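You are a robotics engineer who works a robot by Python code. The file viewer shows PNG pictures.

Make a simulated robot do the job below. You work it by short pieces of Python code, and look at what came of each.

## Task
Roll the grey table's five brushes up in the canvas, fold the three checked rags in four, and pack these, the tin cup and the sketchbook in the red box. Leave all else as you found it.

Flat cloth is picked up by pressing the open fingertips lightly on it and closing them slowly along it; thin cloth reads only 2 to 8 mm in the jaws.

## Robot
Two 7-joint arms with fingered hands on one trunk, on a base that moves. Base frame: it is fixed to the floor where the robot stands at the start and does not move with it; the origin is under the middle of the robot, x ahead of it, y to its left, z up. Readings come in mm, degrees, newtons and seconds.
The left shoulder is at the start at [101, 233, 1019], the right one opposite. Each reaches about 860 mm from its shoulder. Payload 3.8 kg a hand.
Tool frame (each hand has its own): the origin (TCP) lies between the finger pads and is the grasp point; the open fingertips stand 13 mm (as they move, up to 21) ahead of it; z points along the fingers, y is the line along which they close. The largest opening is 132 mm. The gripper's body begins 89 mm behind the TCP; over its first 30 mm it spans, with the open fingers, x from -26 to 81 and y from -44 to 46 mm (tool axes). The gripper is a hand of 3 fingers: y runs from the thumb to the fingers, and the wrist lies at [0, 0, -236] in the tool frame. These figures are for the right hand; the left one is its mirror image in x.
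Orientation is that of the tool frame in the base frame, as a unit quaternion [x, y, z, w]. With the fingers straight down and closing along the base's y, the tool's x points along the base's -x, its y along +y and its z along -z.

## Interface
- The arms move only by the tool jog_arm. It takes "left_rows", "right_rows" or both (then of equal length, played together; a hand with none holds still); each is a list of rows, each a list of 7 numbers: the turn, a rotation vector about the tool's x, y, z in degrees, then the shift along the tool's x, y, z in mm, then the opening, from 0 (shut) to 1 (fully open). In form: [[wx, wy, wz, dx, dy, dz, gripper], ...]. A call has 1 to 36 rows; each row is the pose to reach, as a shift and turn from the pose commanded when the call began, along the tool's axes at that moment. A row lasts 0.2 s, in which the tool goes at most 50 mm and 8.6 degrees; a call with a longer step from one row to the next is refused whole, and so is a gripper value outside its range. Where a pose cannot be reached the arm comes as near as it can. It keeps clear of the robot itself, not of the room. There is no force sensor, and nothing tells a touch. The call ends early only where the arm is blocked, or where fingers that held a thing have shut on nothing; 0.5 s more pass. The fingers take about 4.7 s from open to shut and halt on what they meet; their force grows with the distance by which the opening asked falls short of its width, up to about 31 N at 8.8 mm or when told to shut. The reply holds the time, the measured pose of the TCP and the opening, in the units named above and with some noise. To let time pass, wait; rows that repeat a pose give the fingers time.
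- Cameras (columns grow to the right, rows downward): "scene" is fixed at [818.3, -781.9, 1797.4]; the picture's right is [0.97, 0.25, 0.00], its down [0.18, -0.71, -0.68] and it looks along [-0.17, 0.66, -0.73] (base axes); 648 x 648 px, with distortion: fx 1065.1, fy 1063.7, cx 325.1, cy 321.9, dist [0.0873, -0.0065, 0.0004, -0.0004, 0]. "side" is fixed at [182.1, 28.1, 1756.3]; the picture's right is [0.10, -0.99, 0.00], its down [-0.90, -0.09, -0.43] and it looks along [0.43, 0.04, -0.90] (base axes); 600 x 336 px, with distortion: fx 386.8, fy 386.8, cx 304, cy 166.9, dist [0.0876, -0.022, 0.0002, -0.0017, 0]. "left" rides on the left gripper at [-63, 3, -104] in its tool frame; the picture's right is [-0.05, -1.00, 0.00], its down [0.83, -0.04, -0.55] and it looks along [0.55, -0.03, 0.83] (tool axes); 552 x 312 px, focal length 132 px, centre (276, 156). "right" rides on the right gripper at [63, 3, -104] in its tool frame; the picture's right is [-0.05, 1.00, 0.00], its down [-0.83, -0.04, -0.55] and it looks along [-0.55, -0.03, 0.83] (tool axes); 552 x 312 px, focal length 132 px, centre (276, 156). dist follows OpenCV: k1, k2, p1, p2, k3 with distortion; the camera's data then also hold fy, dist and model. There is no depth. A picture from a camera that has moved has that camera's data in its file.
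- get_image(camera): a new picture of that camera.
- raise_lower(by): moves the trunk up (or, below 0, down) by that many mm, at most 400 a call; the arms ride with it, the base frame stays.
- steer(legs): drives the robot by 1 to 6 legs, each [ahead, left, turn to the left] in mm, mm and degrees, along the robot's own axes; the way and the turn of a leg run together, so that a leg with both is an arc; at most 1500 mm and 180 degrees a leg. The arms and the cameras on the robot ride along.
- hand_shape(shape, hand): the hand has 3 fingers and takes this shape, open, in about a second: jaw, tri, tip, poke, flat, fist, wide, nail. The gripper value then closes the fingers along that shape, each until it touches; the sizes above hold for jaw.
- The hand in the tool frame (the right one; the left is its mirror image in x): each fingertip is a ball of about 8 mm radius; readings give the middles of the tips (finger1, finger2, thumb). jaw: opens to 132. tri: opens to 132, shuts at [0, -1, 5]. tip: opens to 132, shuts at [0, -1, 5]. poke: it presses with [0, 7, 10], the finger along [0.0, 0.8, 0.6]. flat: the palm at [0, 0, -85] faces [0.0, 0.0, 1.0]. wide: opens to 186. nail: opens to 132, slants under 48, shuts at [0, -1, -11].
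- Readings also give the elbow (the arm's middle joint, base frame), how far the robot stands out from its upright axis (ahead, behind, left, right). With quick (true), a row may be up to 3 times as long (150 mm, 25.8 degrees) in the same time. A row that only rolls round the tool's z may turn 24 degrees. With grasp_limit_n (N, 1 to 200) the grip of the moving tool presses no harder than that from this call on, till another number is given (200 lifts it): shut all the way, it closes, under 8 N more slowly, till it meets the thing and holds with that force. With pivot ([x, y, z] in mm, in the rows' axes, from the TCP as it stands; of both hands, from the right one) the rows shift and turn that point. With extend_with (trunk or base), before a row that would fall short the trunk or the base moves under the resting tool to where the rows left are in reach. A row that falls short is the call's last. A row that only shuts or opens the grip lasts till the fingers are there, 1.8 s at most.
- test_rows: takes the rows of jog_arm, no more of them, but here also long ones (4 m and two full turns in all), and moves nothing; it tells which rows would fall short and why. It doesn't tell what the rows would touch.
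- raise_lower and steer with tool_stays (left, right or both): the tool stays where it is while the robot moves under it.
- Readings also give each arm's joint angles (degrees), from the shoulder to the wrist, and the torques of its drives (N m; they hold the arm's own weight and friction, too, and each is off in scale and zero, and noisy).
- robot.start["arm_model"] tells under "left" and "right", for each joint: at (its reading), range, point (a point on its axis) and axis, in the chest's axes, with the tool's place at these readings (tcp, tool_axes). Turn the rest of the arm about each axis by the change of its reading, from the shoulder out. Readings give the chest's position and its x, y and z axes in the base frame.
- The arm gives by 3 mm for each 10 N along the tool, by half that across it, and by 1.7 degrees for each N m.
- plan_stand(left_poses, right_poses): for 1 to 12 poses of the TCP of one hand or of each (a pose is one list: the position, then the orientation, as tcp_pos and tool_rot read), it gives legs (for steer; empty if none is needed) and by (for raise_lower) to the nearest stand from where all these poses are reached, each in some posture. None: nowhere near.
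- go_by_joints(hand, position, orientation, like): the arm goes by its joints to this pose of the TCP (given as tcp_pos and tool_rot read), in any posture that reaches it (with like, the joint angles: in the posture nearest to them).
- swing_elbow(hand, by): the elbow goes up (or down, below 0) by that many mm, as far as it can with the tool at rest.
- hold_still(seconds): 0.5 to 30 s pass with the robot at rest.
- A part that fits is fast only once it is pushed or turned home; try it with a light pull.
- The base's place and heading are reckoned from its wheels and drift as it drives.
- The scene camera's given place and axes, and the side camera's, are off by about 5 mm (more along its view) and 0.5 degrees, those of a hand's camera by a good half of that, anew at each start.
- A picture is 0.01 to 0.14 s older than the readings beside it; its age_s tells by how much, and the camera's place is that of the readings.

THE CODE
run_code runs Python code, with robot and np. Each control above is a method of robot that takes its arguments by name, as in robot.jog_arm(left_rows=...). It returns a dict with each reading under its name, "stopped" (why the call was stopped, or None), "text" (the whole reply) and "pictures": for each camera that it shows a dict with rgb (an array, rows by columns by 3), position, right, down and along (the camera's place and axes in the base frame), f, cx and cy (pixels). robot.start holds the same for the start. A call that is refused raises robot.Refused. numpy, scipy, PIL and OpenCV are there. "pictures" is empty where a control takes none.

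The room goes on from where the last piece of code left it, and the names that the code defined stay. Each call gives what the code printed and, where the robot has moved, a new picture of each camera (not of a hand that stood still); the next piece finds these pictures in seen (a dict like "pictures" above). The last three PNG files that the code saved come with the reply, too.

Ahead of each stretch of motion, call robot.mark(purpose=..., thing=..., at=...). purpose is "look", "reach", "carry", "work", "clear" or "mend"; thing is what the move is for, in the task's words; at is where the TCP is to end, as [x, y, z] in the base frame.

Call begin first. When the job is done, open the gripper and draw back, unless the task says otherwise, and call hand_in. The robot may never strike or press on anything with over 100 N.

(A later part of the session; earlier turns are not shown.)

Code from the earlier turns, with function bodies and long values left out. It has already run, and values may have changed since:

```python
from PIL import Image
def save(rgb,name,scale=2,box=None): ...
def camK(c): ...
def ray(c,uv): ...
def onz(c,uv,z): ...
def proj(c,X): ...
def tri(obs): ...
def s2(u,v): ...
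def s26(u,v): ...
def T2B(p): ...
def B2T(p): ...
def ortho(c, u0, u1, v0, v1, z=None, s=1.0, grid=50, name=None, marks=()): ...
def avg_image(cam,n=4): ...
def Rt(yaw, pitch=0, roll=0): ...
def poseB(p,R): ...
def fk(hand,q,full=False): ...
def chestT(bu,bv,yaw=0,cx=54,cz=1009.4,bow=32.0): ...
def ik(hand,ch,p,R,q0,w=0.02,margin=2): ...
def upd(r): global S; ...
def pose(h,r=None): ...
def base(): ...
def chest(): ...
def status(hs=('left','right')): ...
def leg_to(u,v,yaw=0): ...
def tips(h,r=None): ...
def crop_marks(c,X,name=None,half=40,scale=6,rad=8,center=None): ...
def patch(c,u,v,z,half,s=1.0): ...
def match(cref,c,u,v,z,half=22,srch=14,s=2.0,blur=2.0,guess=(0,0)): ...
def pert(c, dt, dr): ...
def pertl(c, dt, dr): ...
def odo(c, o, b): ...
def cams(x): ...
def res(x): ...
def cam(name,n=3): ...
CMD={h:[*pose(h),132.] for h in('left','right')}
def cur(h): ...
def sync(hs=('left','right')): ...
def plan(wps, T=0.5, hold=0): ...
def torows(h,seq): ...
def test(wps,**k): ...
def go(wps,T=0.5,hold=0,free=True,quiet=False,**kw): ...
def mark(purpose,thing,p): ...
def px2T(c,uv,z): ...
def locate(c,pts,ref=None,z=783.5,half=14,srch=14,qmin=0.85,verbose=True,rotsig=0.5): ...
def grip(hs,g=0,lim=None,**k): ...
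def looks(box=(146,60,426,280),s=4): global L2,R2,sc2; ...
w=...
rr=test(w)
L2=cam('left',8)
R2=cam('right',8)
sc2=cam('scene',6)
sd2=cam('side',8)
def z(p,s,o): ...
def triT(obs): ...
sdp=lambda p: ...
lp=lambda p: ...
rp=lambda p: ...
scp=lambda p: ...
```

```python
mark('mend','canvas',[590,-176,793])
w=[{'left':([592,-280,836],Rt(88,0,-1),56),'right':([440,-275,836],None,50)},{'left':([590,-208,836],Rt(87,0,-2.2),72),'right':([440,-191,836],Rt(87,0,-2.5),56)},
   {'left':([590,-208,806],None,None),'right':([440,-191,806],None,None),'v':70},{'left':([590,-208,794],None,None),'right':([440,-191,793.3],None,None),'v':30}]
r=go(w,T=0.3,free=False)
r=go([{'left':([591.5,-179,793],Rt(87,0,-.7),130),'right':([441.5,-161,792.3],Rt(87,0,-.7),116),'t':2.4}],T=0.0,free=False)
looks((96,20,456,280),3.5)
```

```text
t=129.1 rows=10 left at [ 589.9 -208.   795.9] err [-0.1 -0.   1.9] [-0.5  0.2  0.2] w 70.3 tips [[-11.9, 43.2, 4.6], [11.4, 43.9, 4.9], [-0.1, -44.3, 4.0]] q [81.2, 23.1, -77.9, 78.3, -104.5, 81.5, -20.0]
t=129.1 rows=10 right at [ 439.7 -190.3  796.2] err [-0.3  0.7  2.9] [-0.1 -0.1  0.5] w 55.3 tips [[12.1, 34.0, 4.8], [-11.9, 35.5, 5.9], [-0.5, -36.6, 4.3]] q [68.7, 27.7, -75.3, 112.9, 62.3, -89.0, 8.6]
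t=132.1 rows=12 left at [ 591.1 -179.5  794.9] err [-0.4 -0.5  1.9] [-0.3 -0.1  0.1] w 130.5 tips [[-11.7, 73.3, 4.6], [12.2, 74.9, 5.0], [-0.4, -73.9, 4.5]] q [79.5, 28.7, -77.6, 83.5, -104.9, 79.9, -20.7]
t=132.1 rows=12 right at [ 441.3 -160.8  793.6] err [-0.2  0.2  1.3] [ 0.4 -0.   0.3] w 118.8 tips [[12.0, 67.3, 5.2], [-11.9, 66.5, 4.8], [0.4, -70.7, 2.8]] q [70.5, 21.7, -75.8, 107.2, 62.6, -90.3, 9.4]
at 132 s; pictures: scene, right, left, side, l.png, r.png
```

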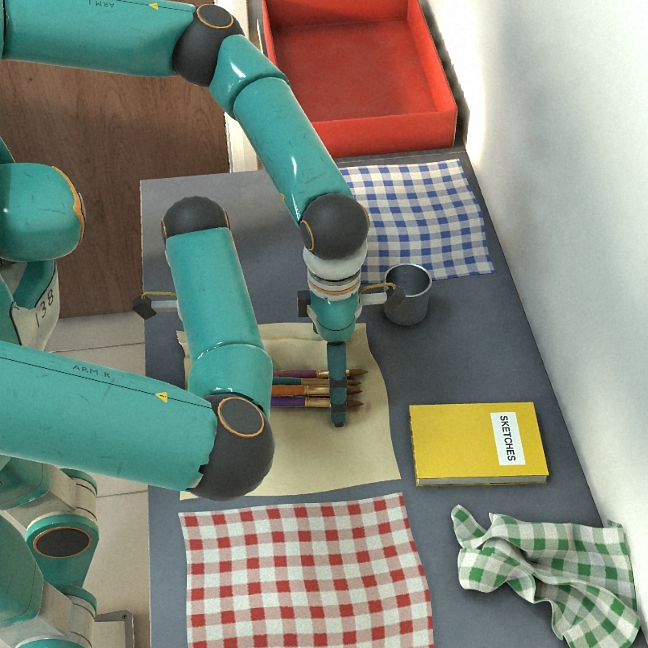

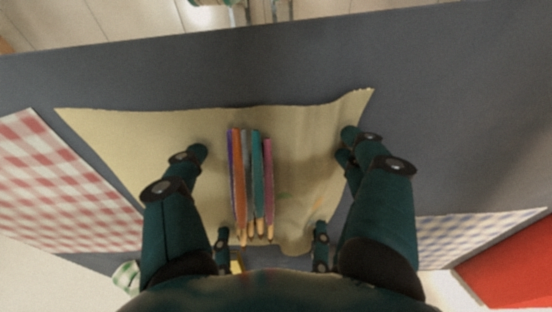

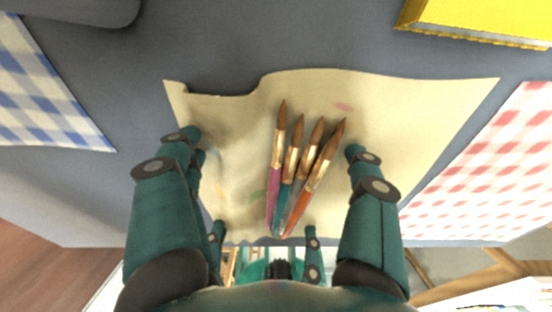

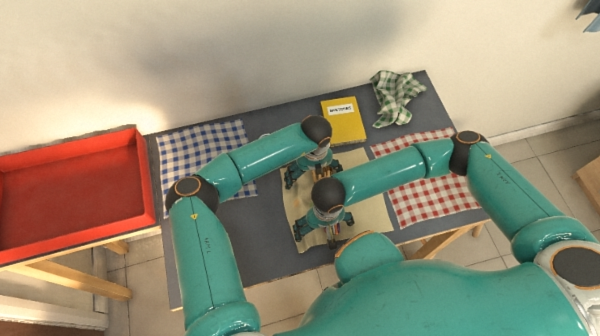

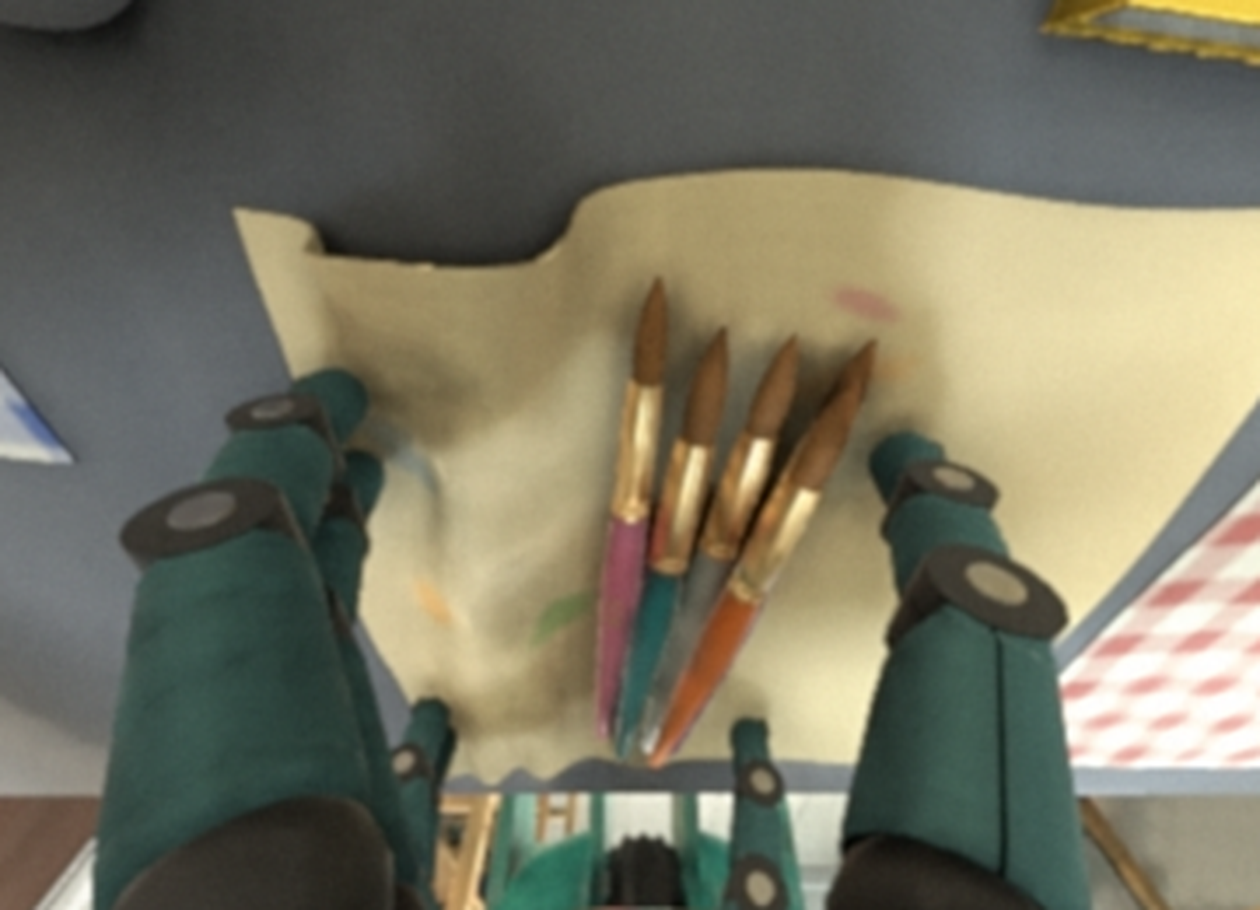

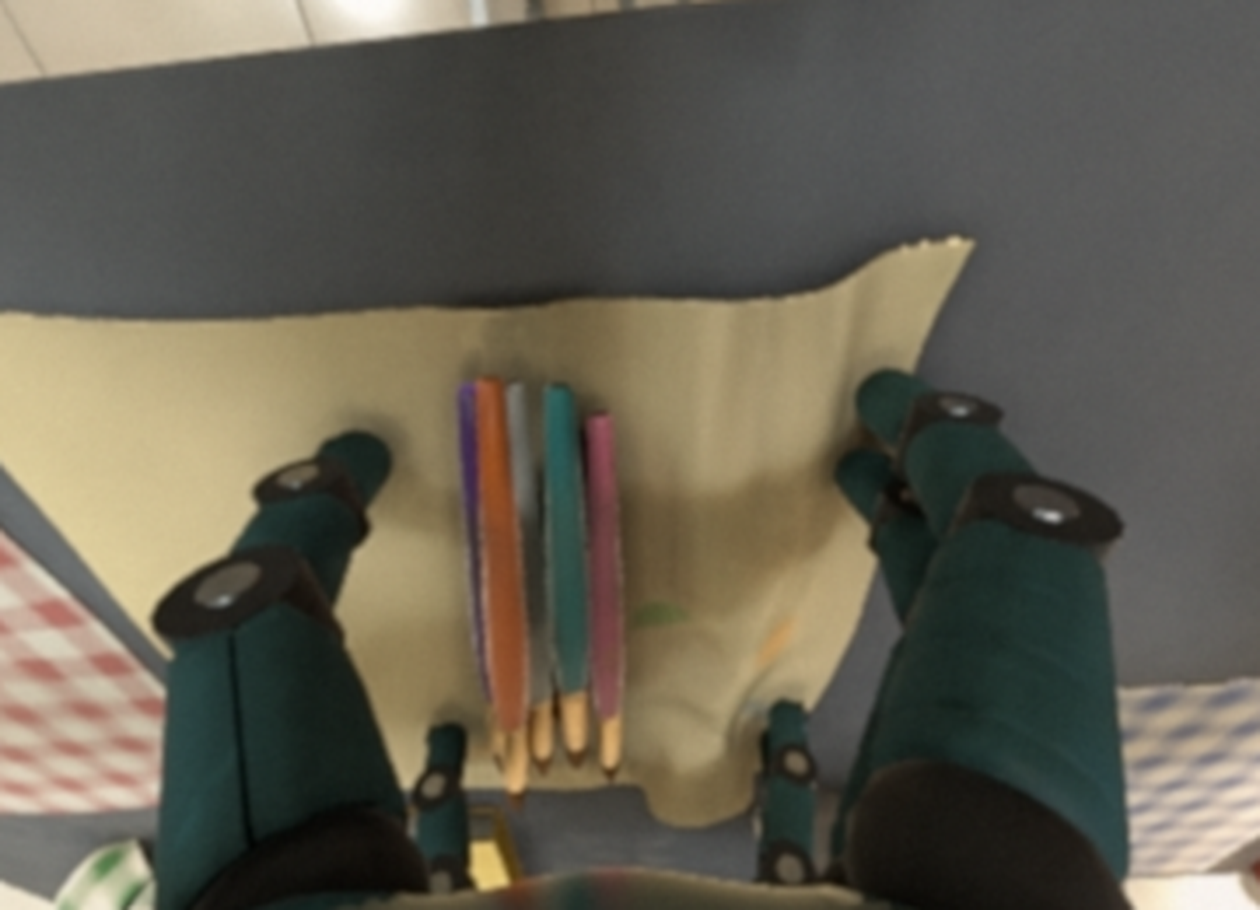

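```python
sd2=cam('side')
a=ortho(L2,360,680,-270,-50,z=786,s=3,grid=20);b=ortho(R2,360,680,-270,-50,z=783,s=3,grid=20);Image.fromarray(np.hstack([a,b])).save('o1.png')
a=ortho(sc2,360,680,-380,-20,z=783.5,s=2.2,grid=20);b=ortho(sd2,360,680,-380,-20,z=783.5,s=2.2,grid=20);Image.fromarray(np.hstack([a,b])).save('o2.png')
```

```text
at 132 s; pictures: o1.png, o2.png
```

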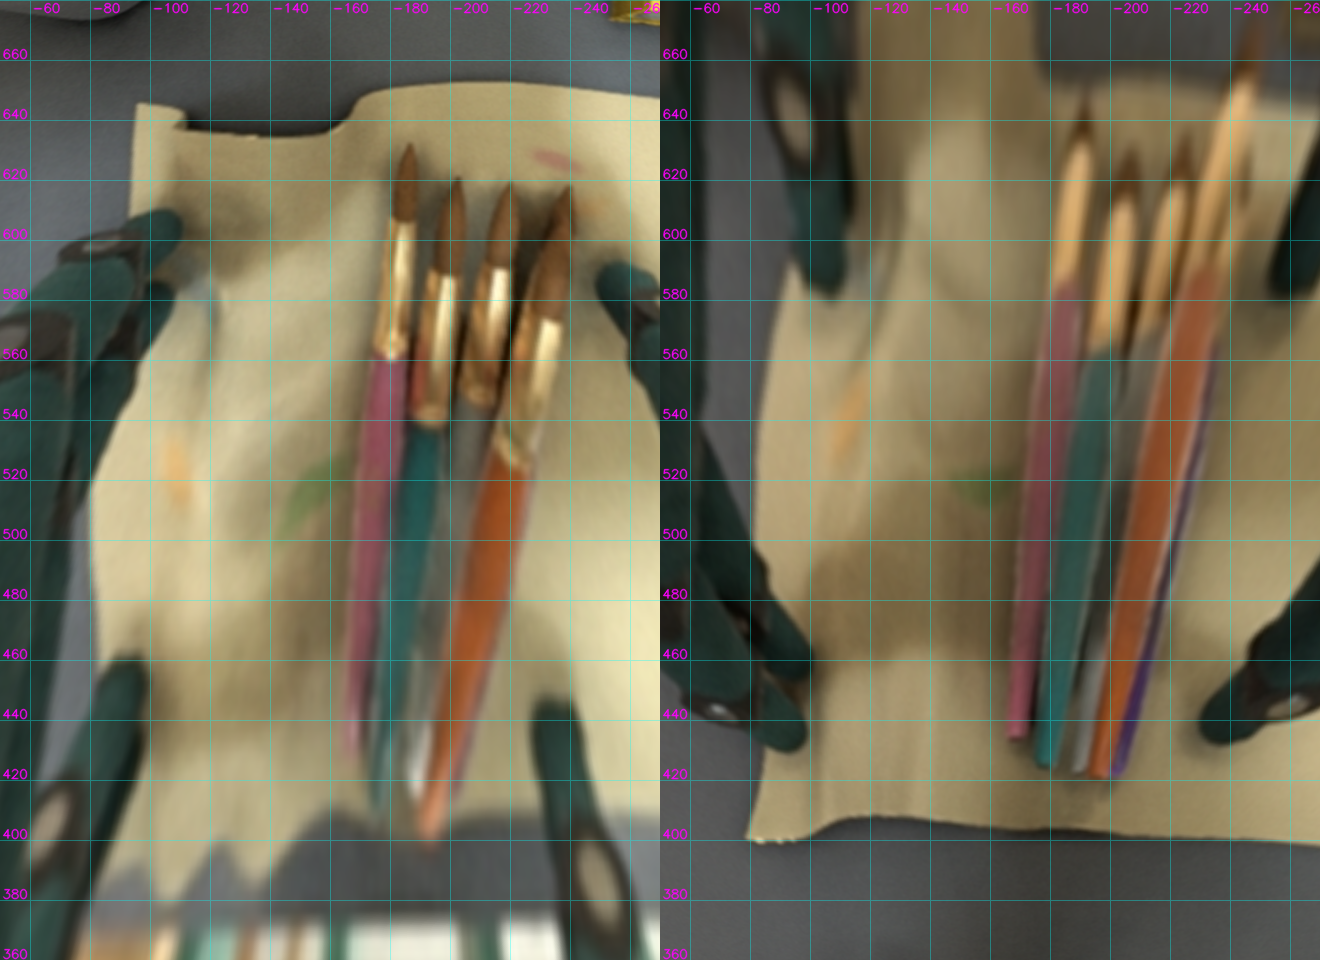

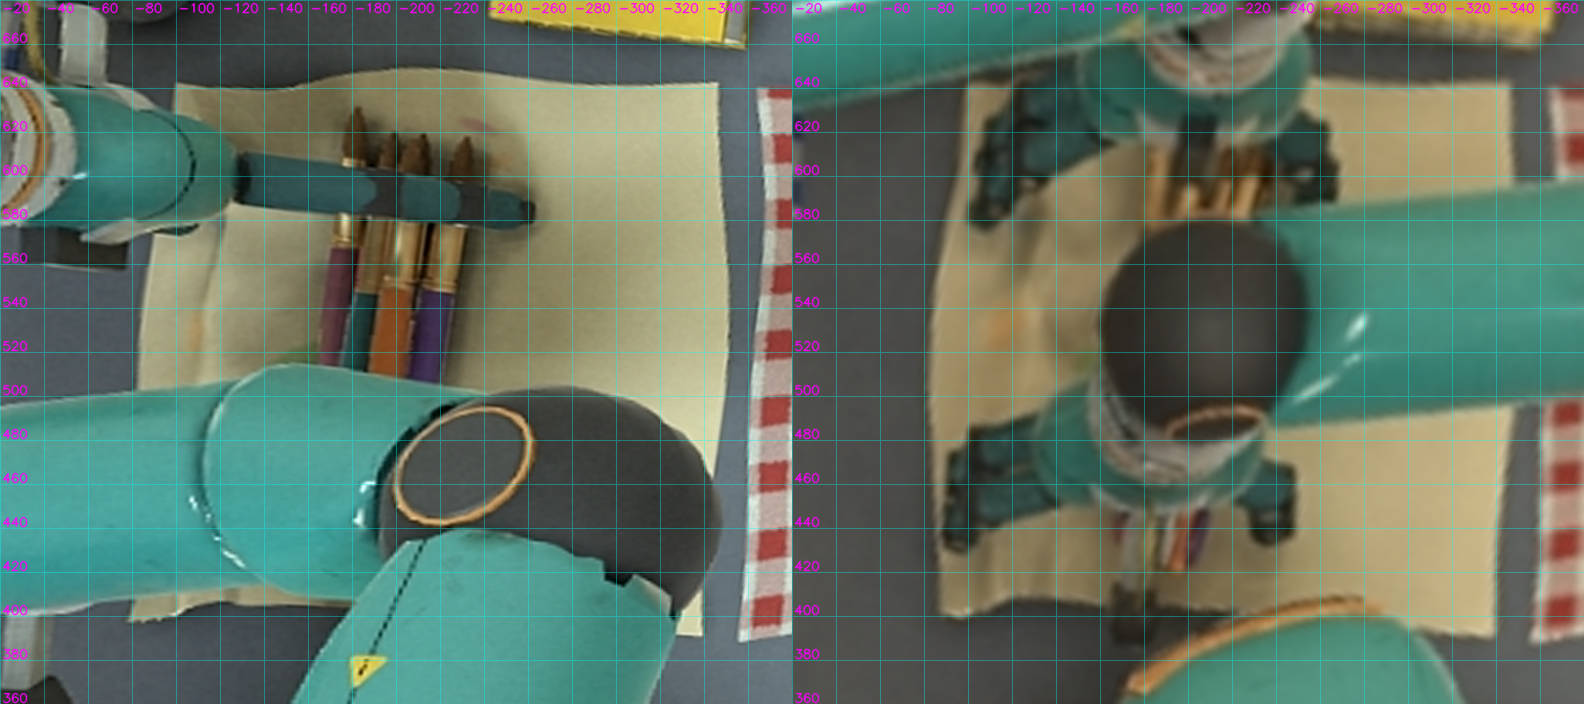

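```python
mark('mend','canvas',[592,-152,795])
r=go([{'left':([591.5,-179,796],Rt(87,0,1.3),130),'t':.3},{'left':([592,-153,796],None,126),'right':([441.5,-154,792.3],None,130),'t':1.1}],T=0.2,free=False,quiet=True)
mark('reach','canvas',[595,-94,812])
r=go([{'left':([592,-155,806],None,126),'right':([441.5,-154,804],None,130),'t':.3},{'left':([592,-150,832],Rt(88,0,0),112),'right':([441,-148,832],Rt(88,0,0),116),'t':.5},
      {'left':([595,-94,832],Rt(90,0,-1.3),46),'right':([440,-94,832],Rt(90,0,-1.3),46)},{'left':([595,-94,810],None,33),'right':([440,-94,810],None,33)}],T=0.3)
looks((96,20,456,280),3.5)
a=ortho(L2,480,680,-250,-30,z=787,s=3,grid=20);b=ortho(R2,360,560,-250,-30,z=783,s=3,grid=20);Image.fromarray(np.hstack([a,b])).save('o1.png')
```

```text
t=138.9 rows=21 left at [594.7 -94.2 809.9] err [-0.3 -0.2 -0.1] [-0.3  0.3 -0.1] w 33.8 tips [[-11.5, 24.4, 4.5], [13.0, 23.5, 4.4], [-0.3, -24.8, 4.7]] q [76.5, 41.8, -75.0, 92.7, -103.8, 81.2, -22.5]
t=138.9 rows=21 right at [439.8 -93.9 809.7] err [-0.2  0.1 -0.3] [-0.1 -0.2 -0.1] w 32.1 tips [[11.6, 24.1, 4.9], [-11.6, 24.4, 5.2], [-0.5, -25.2, 3.7]] q [75.0, 10.9, -74.7, 97.3, 64.2, -91.3, 8.0]
at 139 s; pictures: scene, right, left, side, l.png, r.png, o1.png
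```

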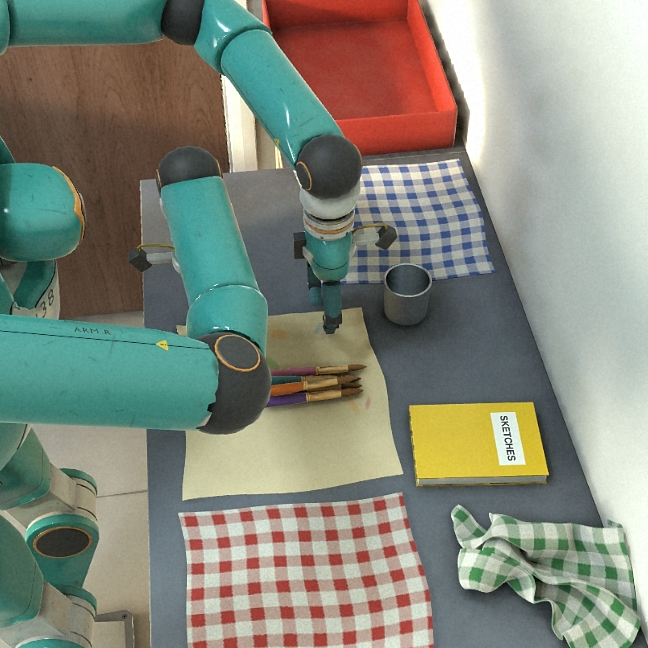

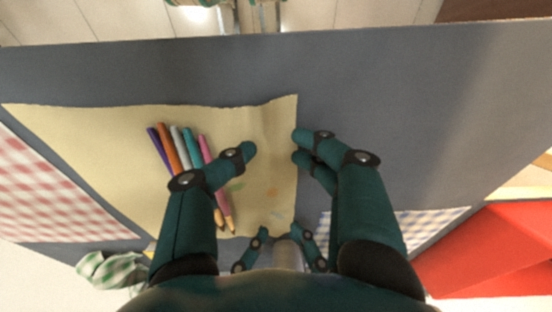

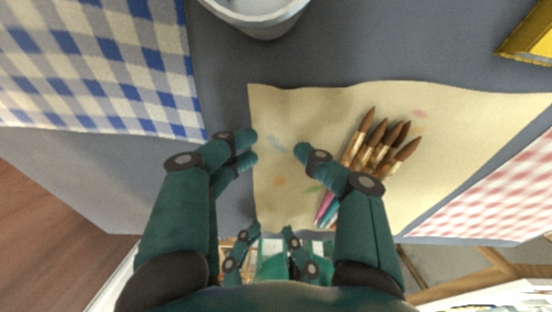

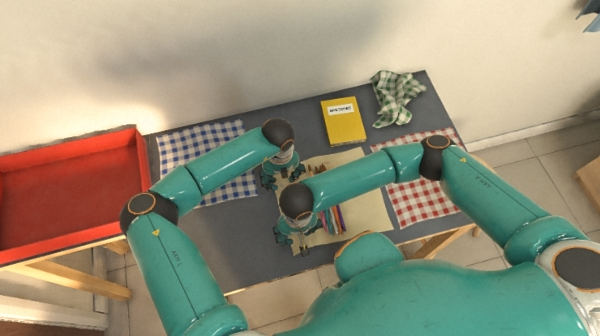

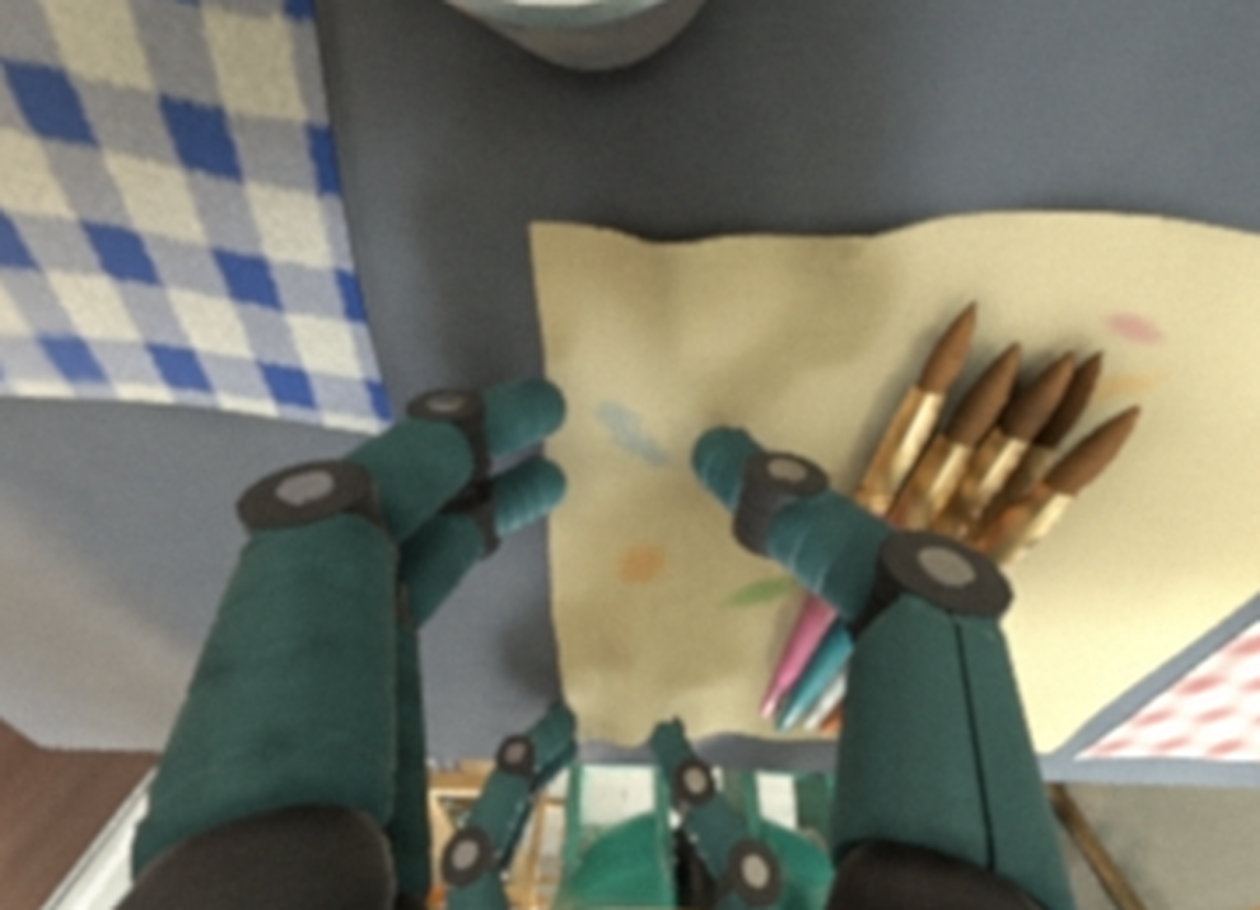

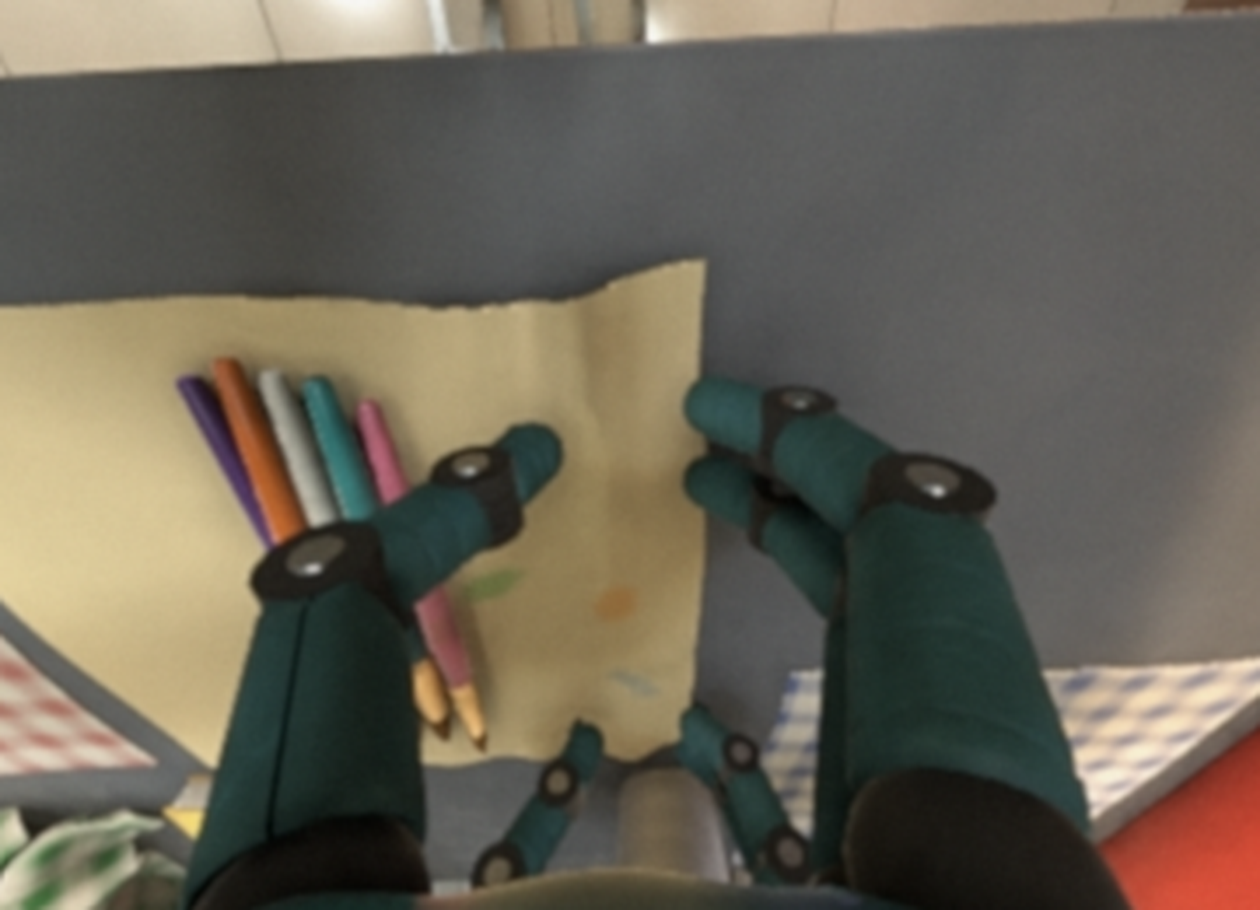

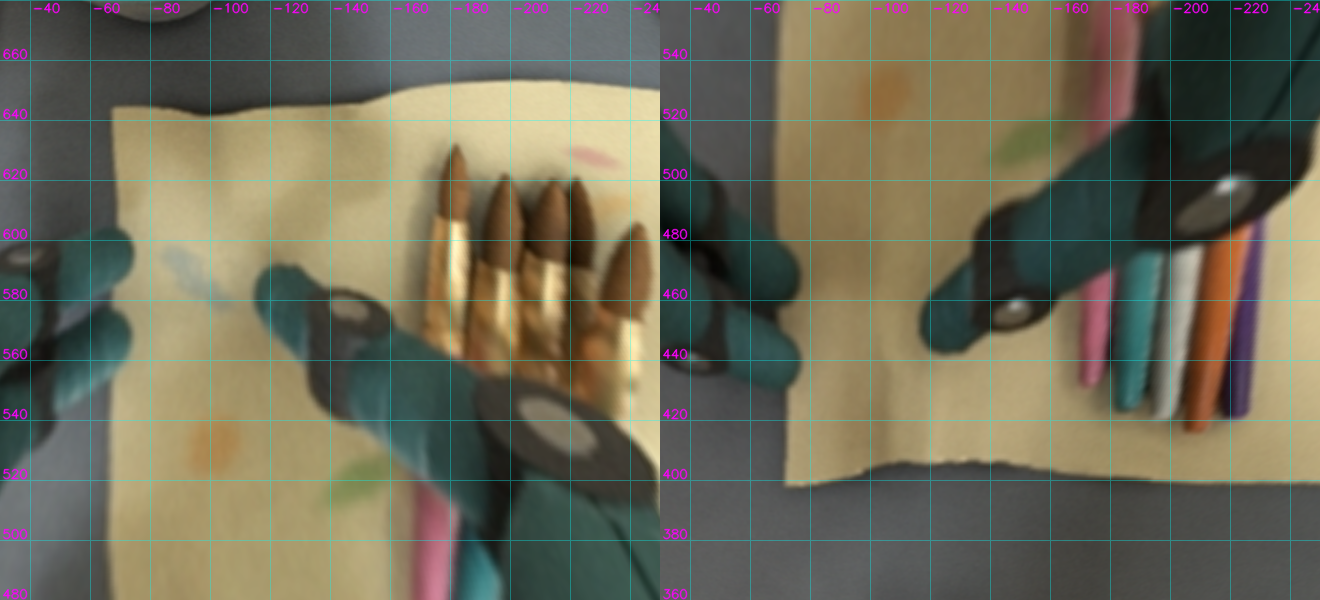

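```python
mark('reach','canvas',[595,-104,792])
r=go([{'left':([595,-96,802],None,None),'right':([440,-96,802],None,None),'v':60},{'left':([595,-96,792],Rt(90,0,-1.8),None),'right':([440,-96,791.5],Rt(90,0,-1.8),None),'v':30}],T=0.2,free=False)
r=go([{'left':([595,-104.5,791.5],Rt(90,0,-3.5),16),'right':([440,-104.5,791],Rt(90,0,-3.5),16),'t':1.0}],T=0.0,free=False)
r=grip(['left','right'],0,10)
looks()
```

```text
t=140.2 rows=4 left at [594.6 -97.1 795.8] err [-0.4 -1.1  3.8] [-0.1  0.1 -0.1] w 32.9 tips [[-11.6, 25.0, 5.6], [11.5, 26.2, 4.9], [-0.2, -23.9, 4.3]] q [75.7, 40.1, -76.0, 90.9, -105.2, 80.4, -22.5]
t=140.2 rows=4 right at [439.3 -96.1 795.4] err [-0.7 -0.1  3.9] [-0.3 -0.3  0.3] w 33.6 tips [[11.6, 24.1, 4.9], [-11.6, 24.4, 5.2], [-0.5, -25.2, 3.7]] q [74.5, 11.2, -76.8, 96.5, 63.5, -88.9, 7.3]
t=141.7 rows=5 left at [ 595.  -104.1  793.5] err [0.  0.4 2. ] [ 0.2 -0.1  0.1] w 13.5 tips [[-12.0, 10.7, 2.7], [11.7, 9.3, 3.1], [0.1, -9.3, 1.0]] q [76.7, 37.9, -77.0, 89.6, -106.2, 81.9, -20.7]
t=141.7 rows=5 right at [ 439.2 -104.   792.8] err [-0.8  0.5  1.8] [-0.2 -0.1  0.4] w 14.8 tips [[12.3, 9.6, 2.3], [-11.3, 9.6, 3.4], [0.1, -8.8, 1.8]] q [73.2, 13.7, -76.5, 99.2, 62.9, -87.5, 6.9]
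t=142.5 rows=1 left at [ 595.2 -104.8  793.9] err [ 0.2 -0.3  2.4] [ 0.2 -0.1  0.1] w 9.5 tips [[-11.4, 9.5, 3.3], [11.7, 8.5, 2.8], [-0.3, -8.0, 0.8]] q [76.7, 37.8, -77.0, 89.5, -106.1, 81.9, -20.8]
t=142.5 rows=1 right at [ 439.  -104.7  793.7] err [-1.  -0.2  2.7] [-0.4 -0.   0.4] w 8.6 tips [[12.0, 8.5, 3.1], [-11.8, 8.8, 4.0], [-0.8, -8.1, 2.1]] q [73.2, 13.8, -76.5, 99.2, 63.0, -87.6, 7.0]
at 142 s; pictures: scene, right, left, side, l.png, r.png
```

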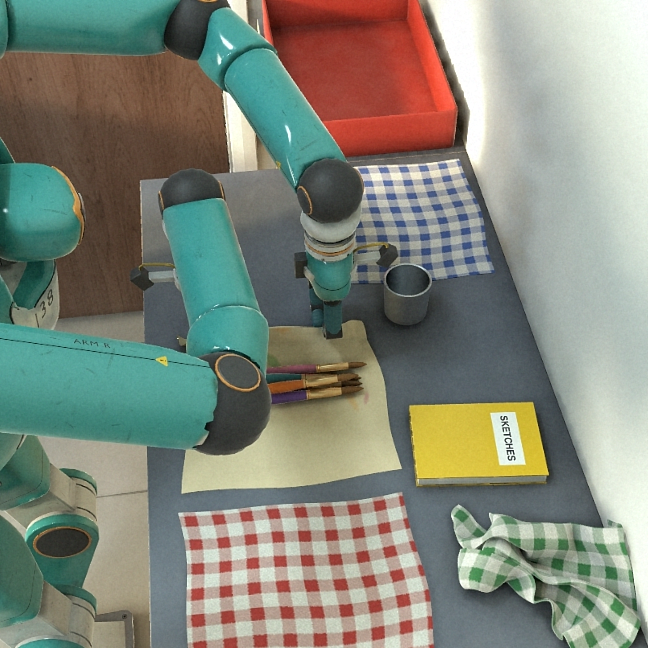

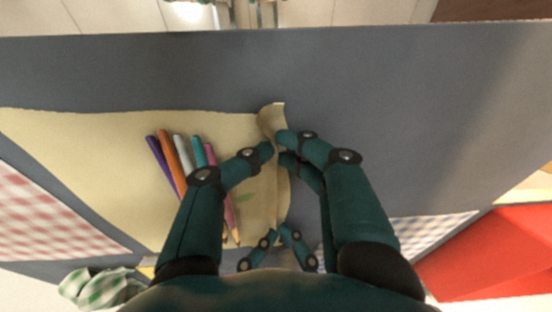

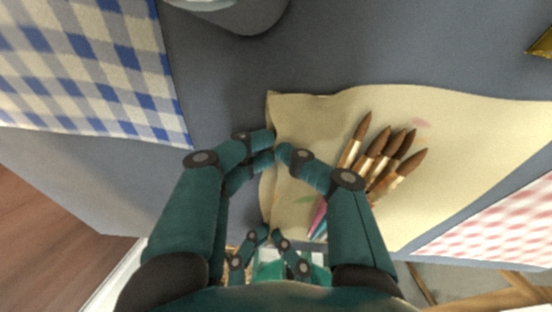

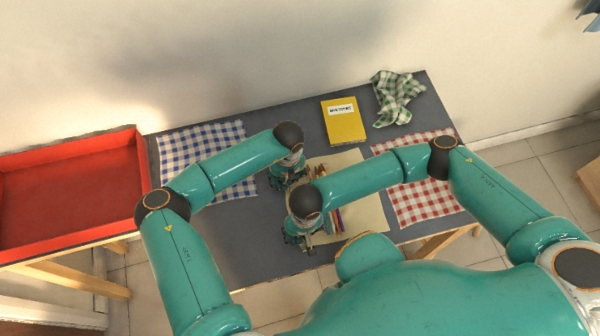

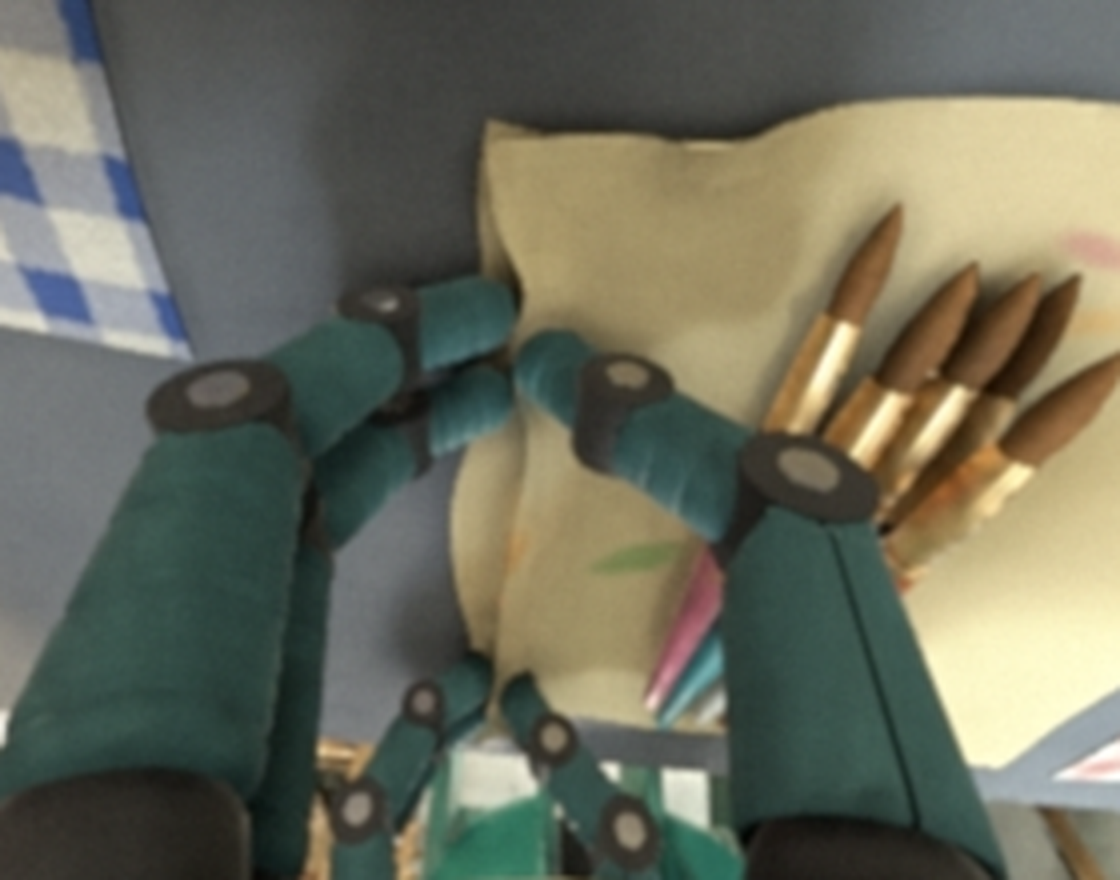

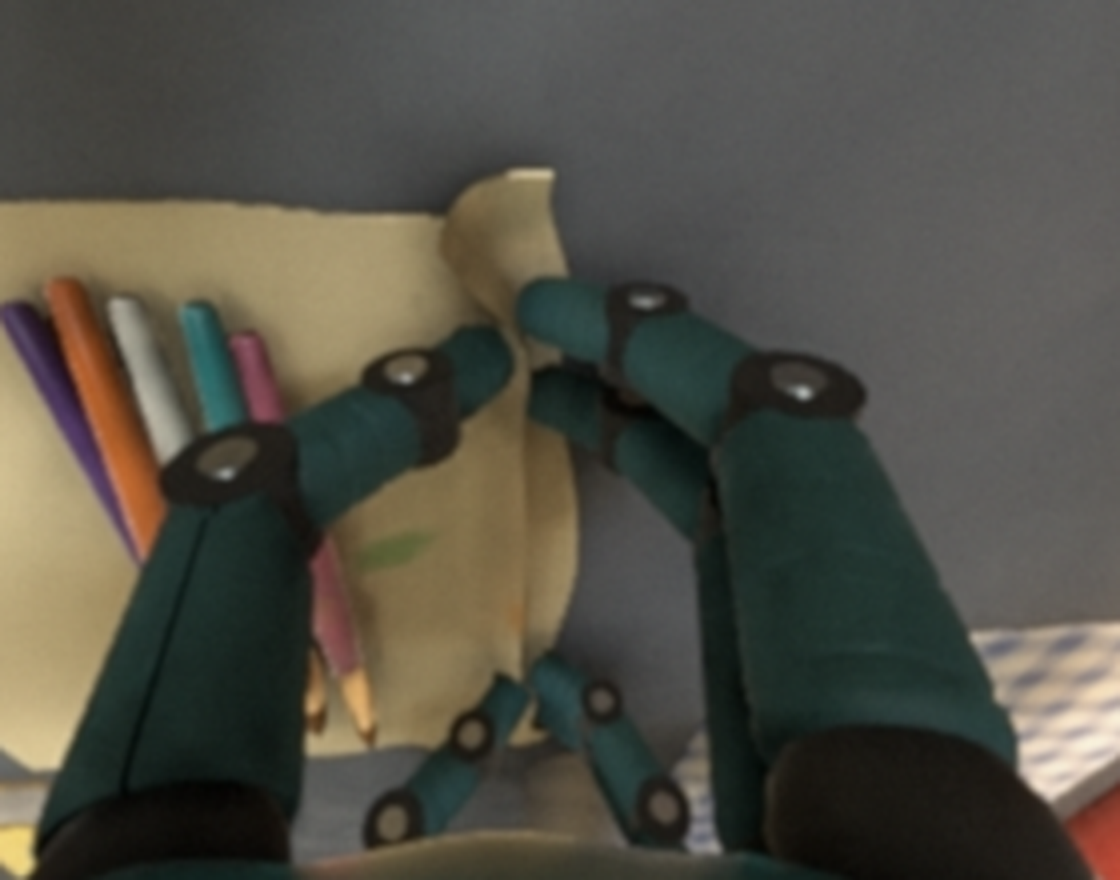

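```python
mark('work','canvas',[595,-220,821])
def both(v,z,roll,g=None,ul=595,ur=440,yaw=90,**k): return {'left':([ul,v,z],Rt(yaw,0,roll),g),'right':([ur,v,z],Rt(yaw,0,roll),g),**k}
w=[both(-113,812,-6,v_=0) if False else {**both(-113,812,-6),'v':45},{**both(-142,832,-14),'v':60},{**both(-185,832,-24),'v':60},{**both(-220,821,-32),'v':45}]
rr=test(w)
if 'every row' in rr['text']:
    r=go(w,T=0.4,free=False);looks((126,40,426,280));save(sc2['rgb'],'s.png',5,(160,290,420,480))
```

```text
16 rows: every row is in reach
left fingertips at the last pose, as now bent (base frame): [[644.0, 37.0, 826.0], [622.0, 27.0, 825.0], [639.0, 18.0, 819.0]]
right fingertips at the last pose, as now bent (base frame): [[476.0, -33.0, 823.0], [498.0, -23.0, 822.0], [493.0, -42.0, 815.0]]
t=146.0 rows=15 left at [ 595.1 -219.9  821. ] err [0.1 0.1 0. ] [ 0.3 -0.1  0. ] w 4.2 tips [[-12.1, 7.3, 4.5], [12.6, 7.4, 3.9], [0.6, -6.0, 2.4]] q [91.7, -3.1, -87.2, 42.8, -104.8, 102.6, -24.0]
t=146.0 rows=15 right at [ 440.4 -219.5  821.6] err [0.4 0.5 0.6] [-0.2 -0.1  0.2] w 4.2 tips [[12.4, 7.7, 4.6], [-12.3, 7.9, 4.4], [-0.8, -8.1, 2.1]] q [52.4, 50.5, -64.2, 126.1, 64.5, -59.9, -10.8]
at 146 s; pictures: scene, right, left, side, l.png, r.png, s.png
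```

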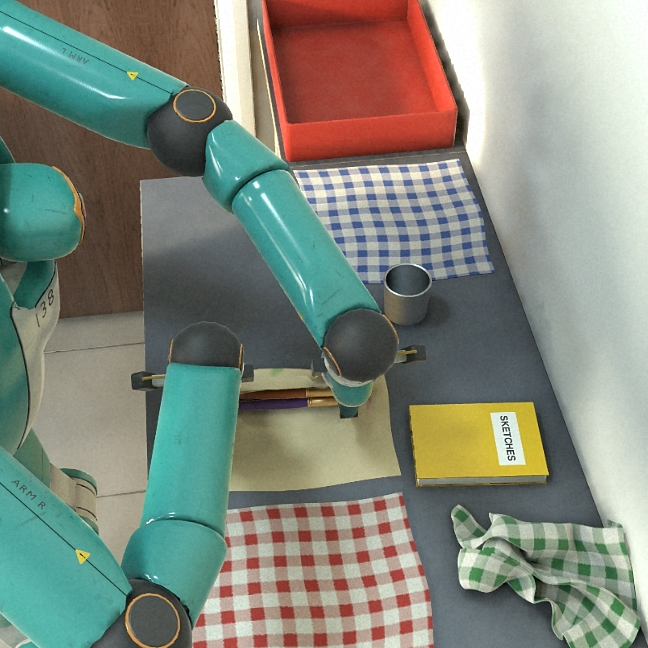

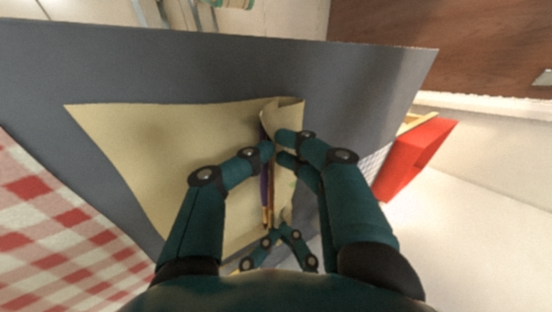

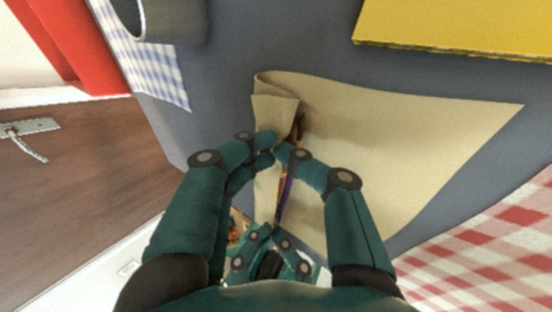

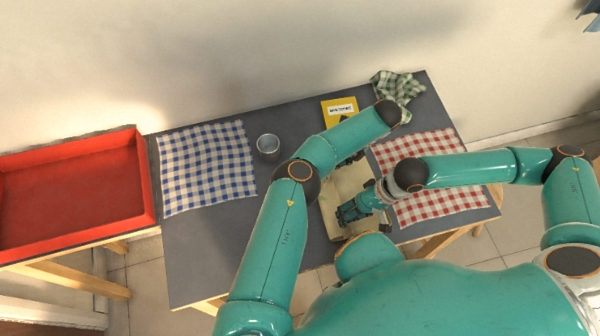

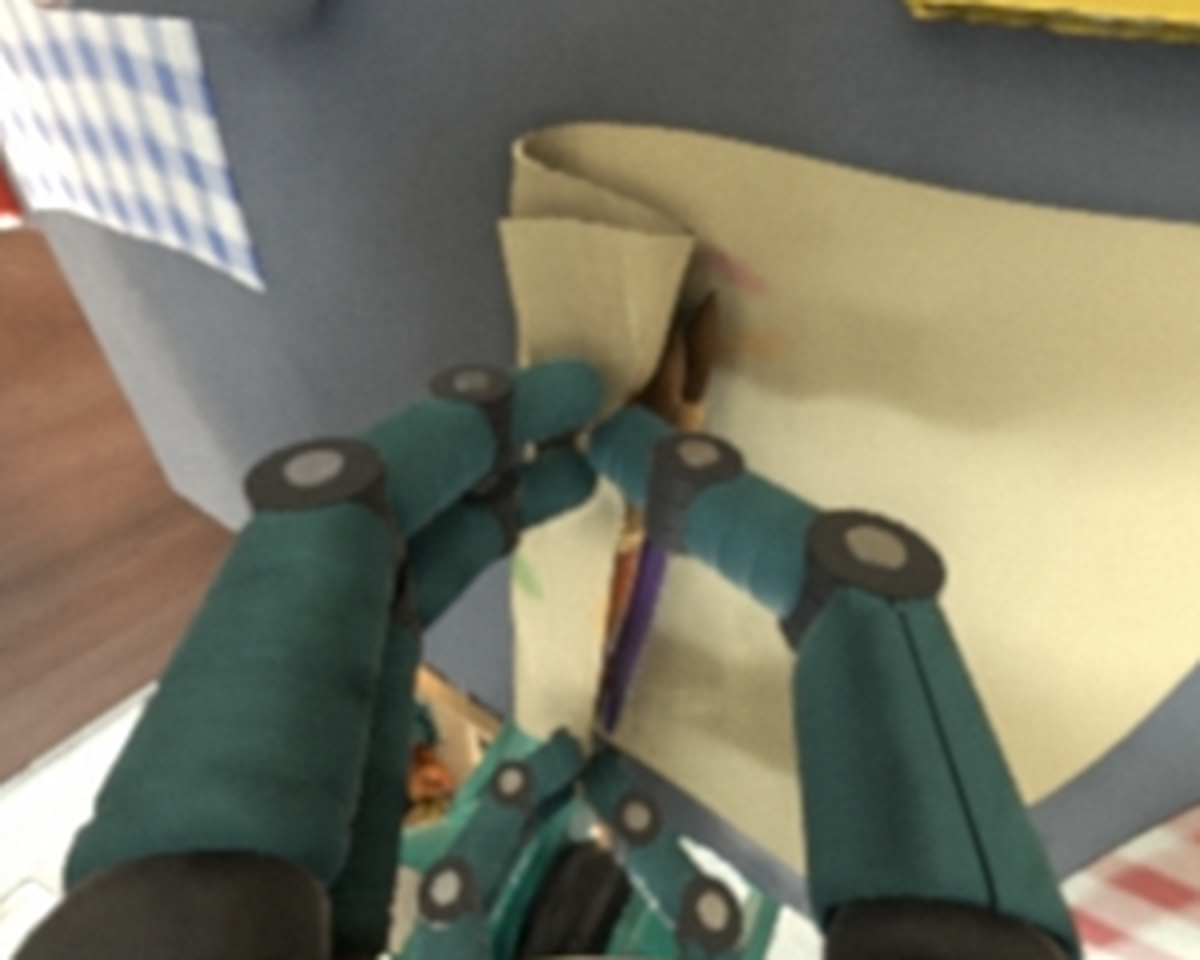

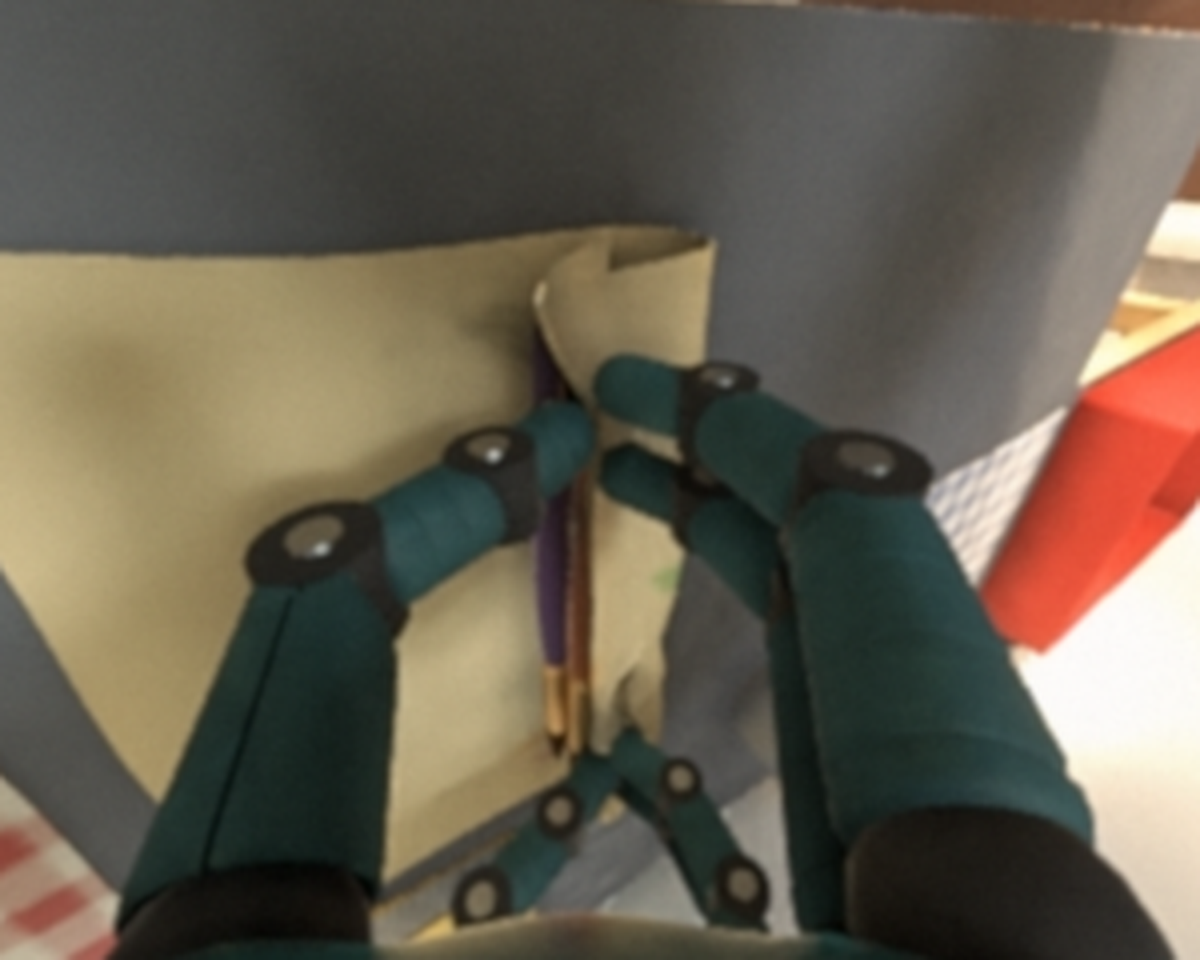

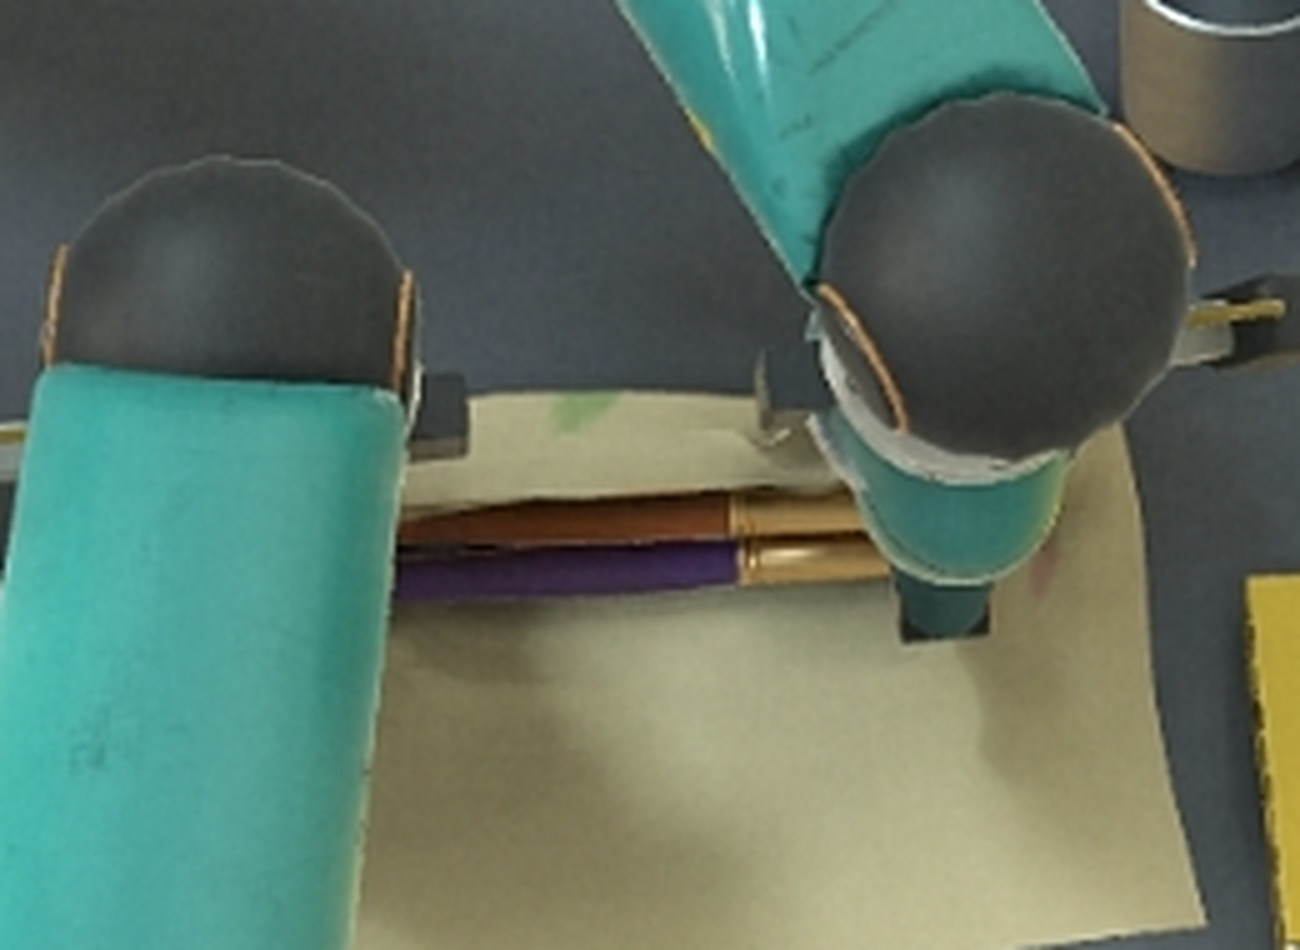

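```python
CMD['left'][2]=CMD['right'][2]=5.
mark('clear','canvas',[595,-226,828])
r=go([both(-224,822,-32,25),both(-226,828,-28,60)],T=0.2,free=False);looks((126,40,426,280));save(sc2['rgb'],'s.png',5,(160,290,420,480))
```

```text
t=148.6 rows=11 left at [ 595.1 -226.2  827.3] err [ 0.1 -0.2 -0.7] [ 0.2  0.1 -0.1] w 59.3 tips [[-11.7, 37.1, 4.8], [11.8, 37.3, 5.6], [-0.9, -37.9, 4.2]] q [92.0, 0.2, -85.0, 48.3, -103.7, 101.3, -22.2]
t=148.6 rows=11 right at [ 440.2 -225.5  827.7] err [ 0.2  0.5 -0.3] [0.2 0.  0.1] w 58.7 tips [[12.2, 36.4, 5.5], [-12.2, 37.0, 4.7], [0.5, -38.6, 4.4]] q [54.9, 50.2, -64.4, 127.1, 64.9, -64.2, -8.1]
at 149 s; pictures: scene, right, left, side, l.png, r.png, s.png
```

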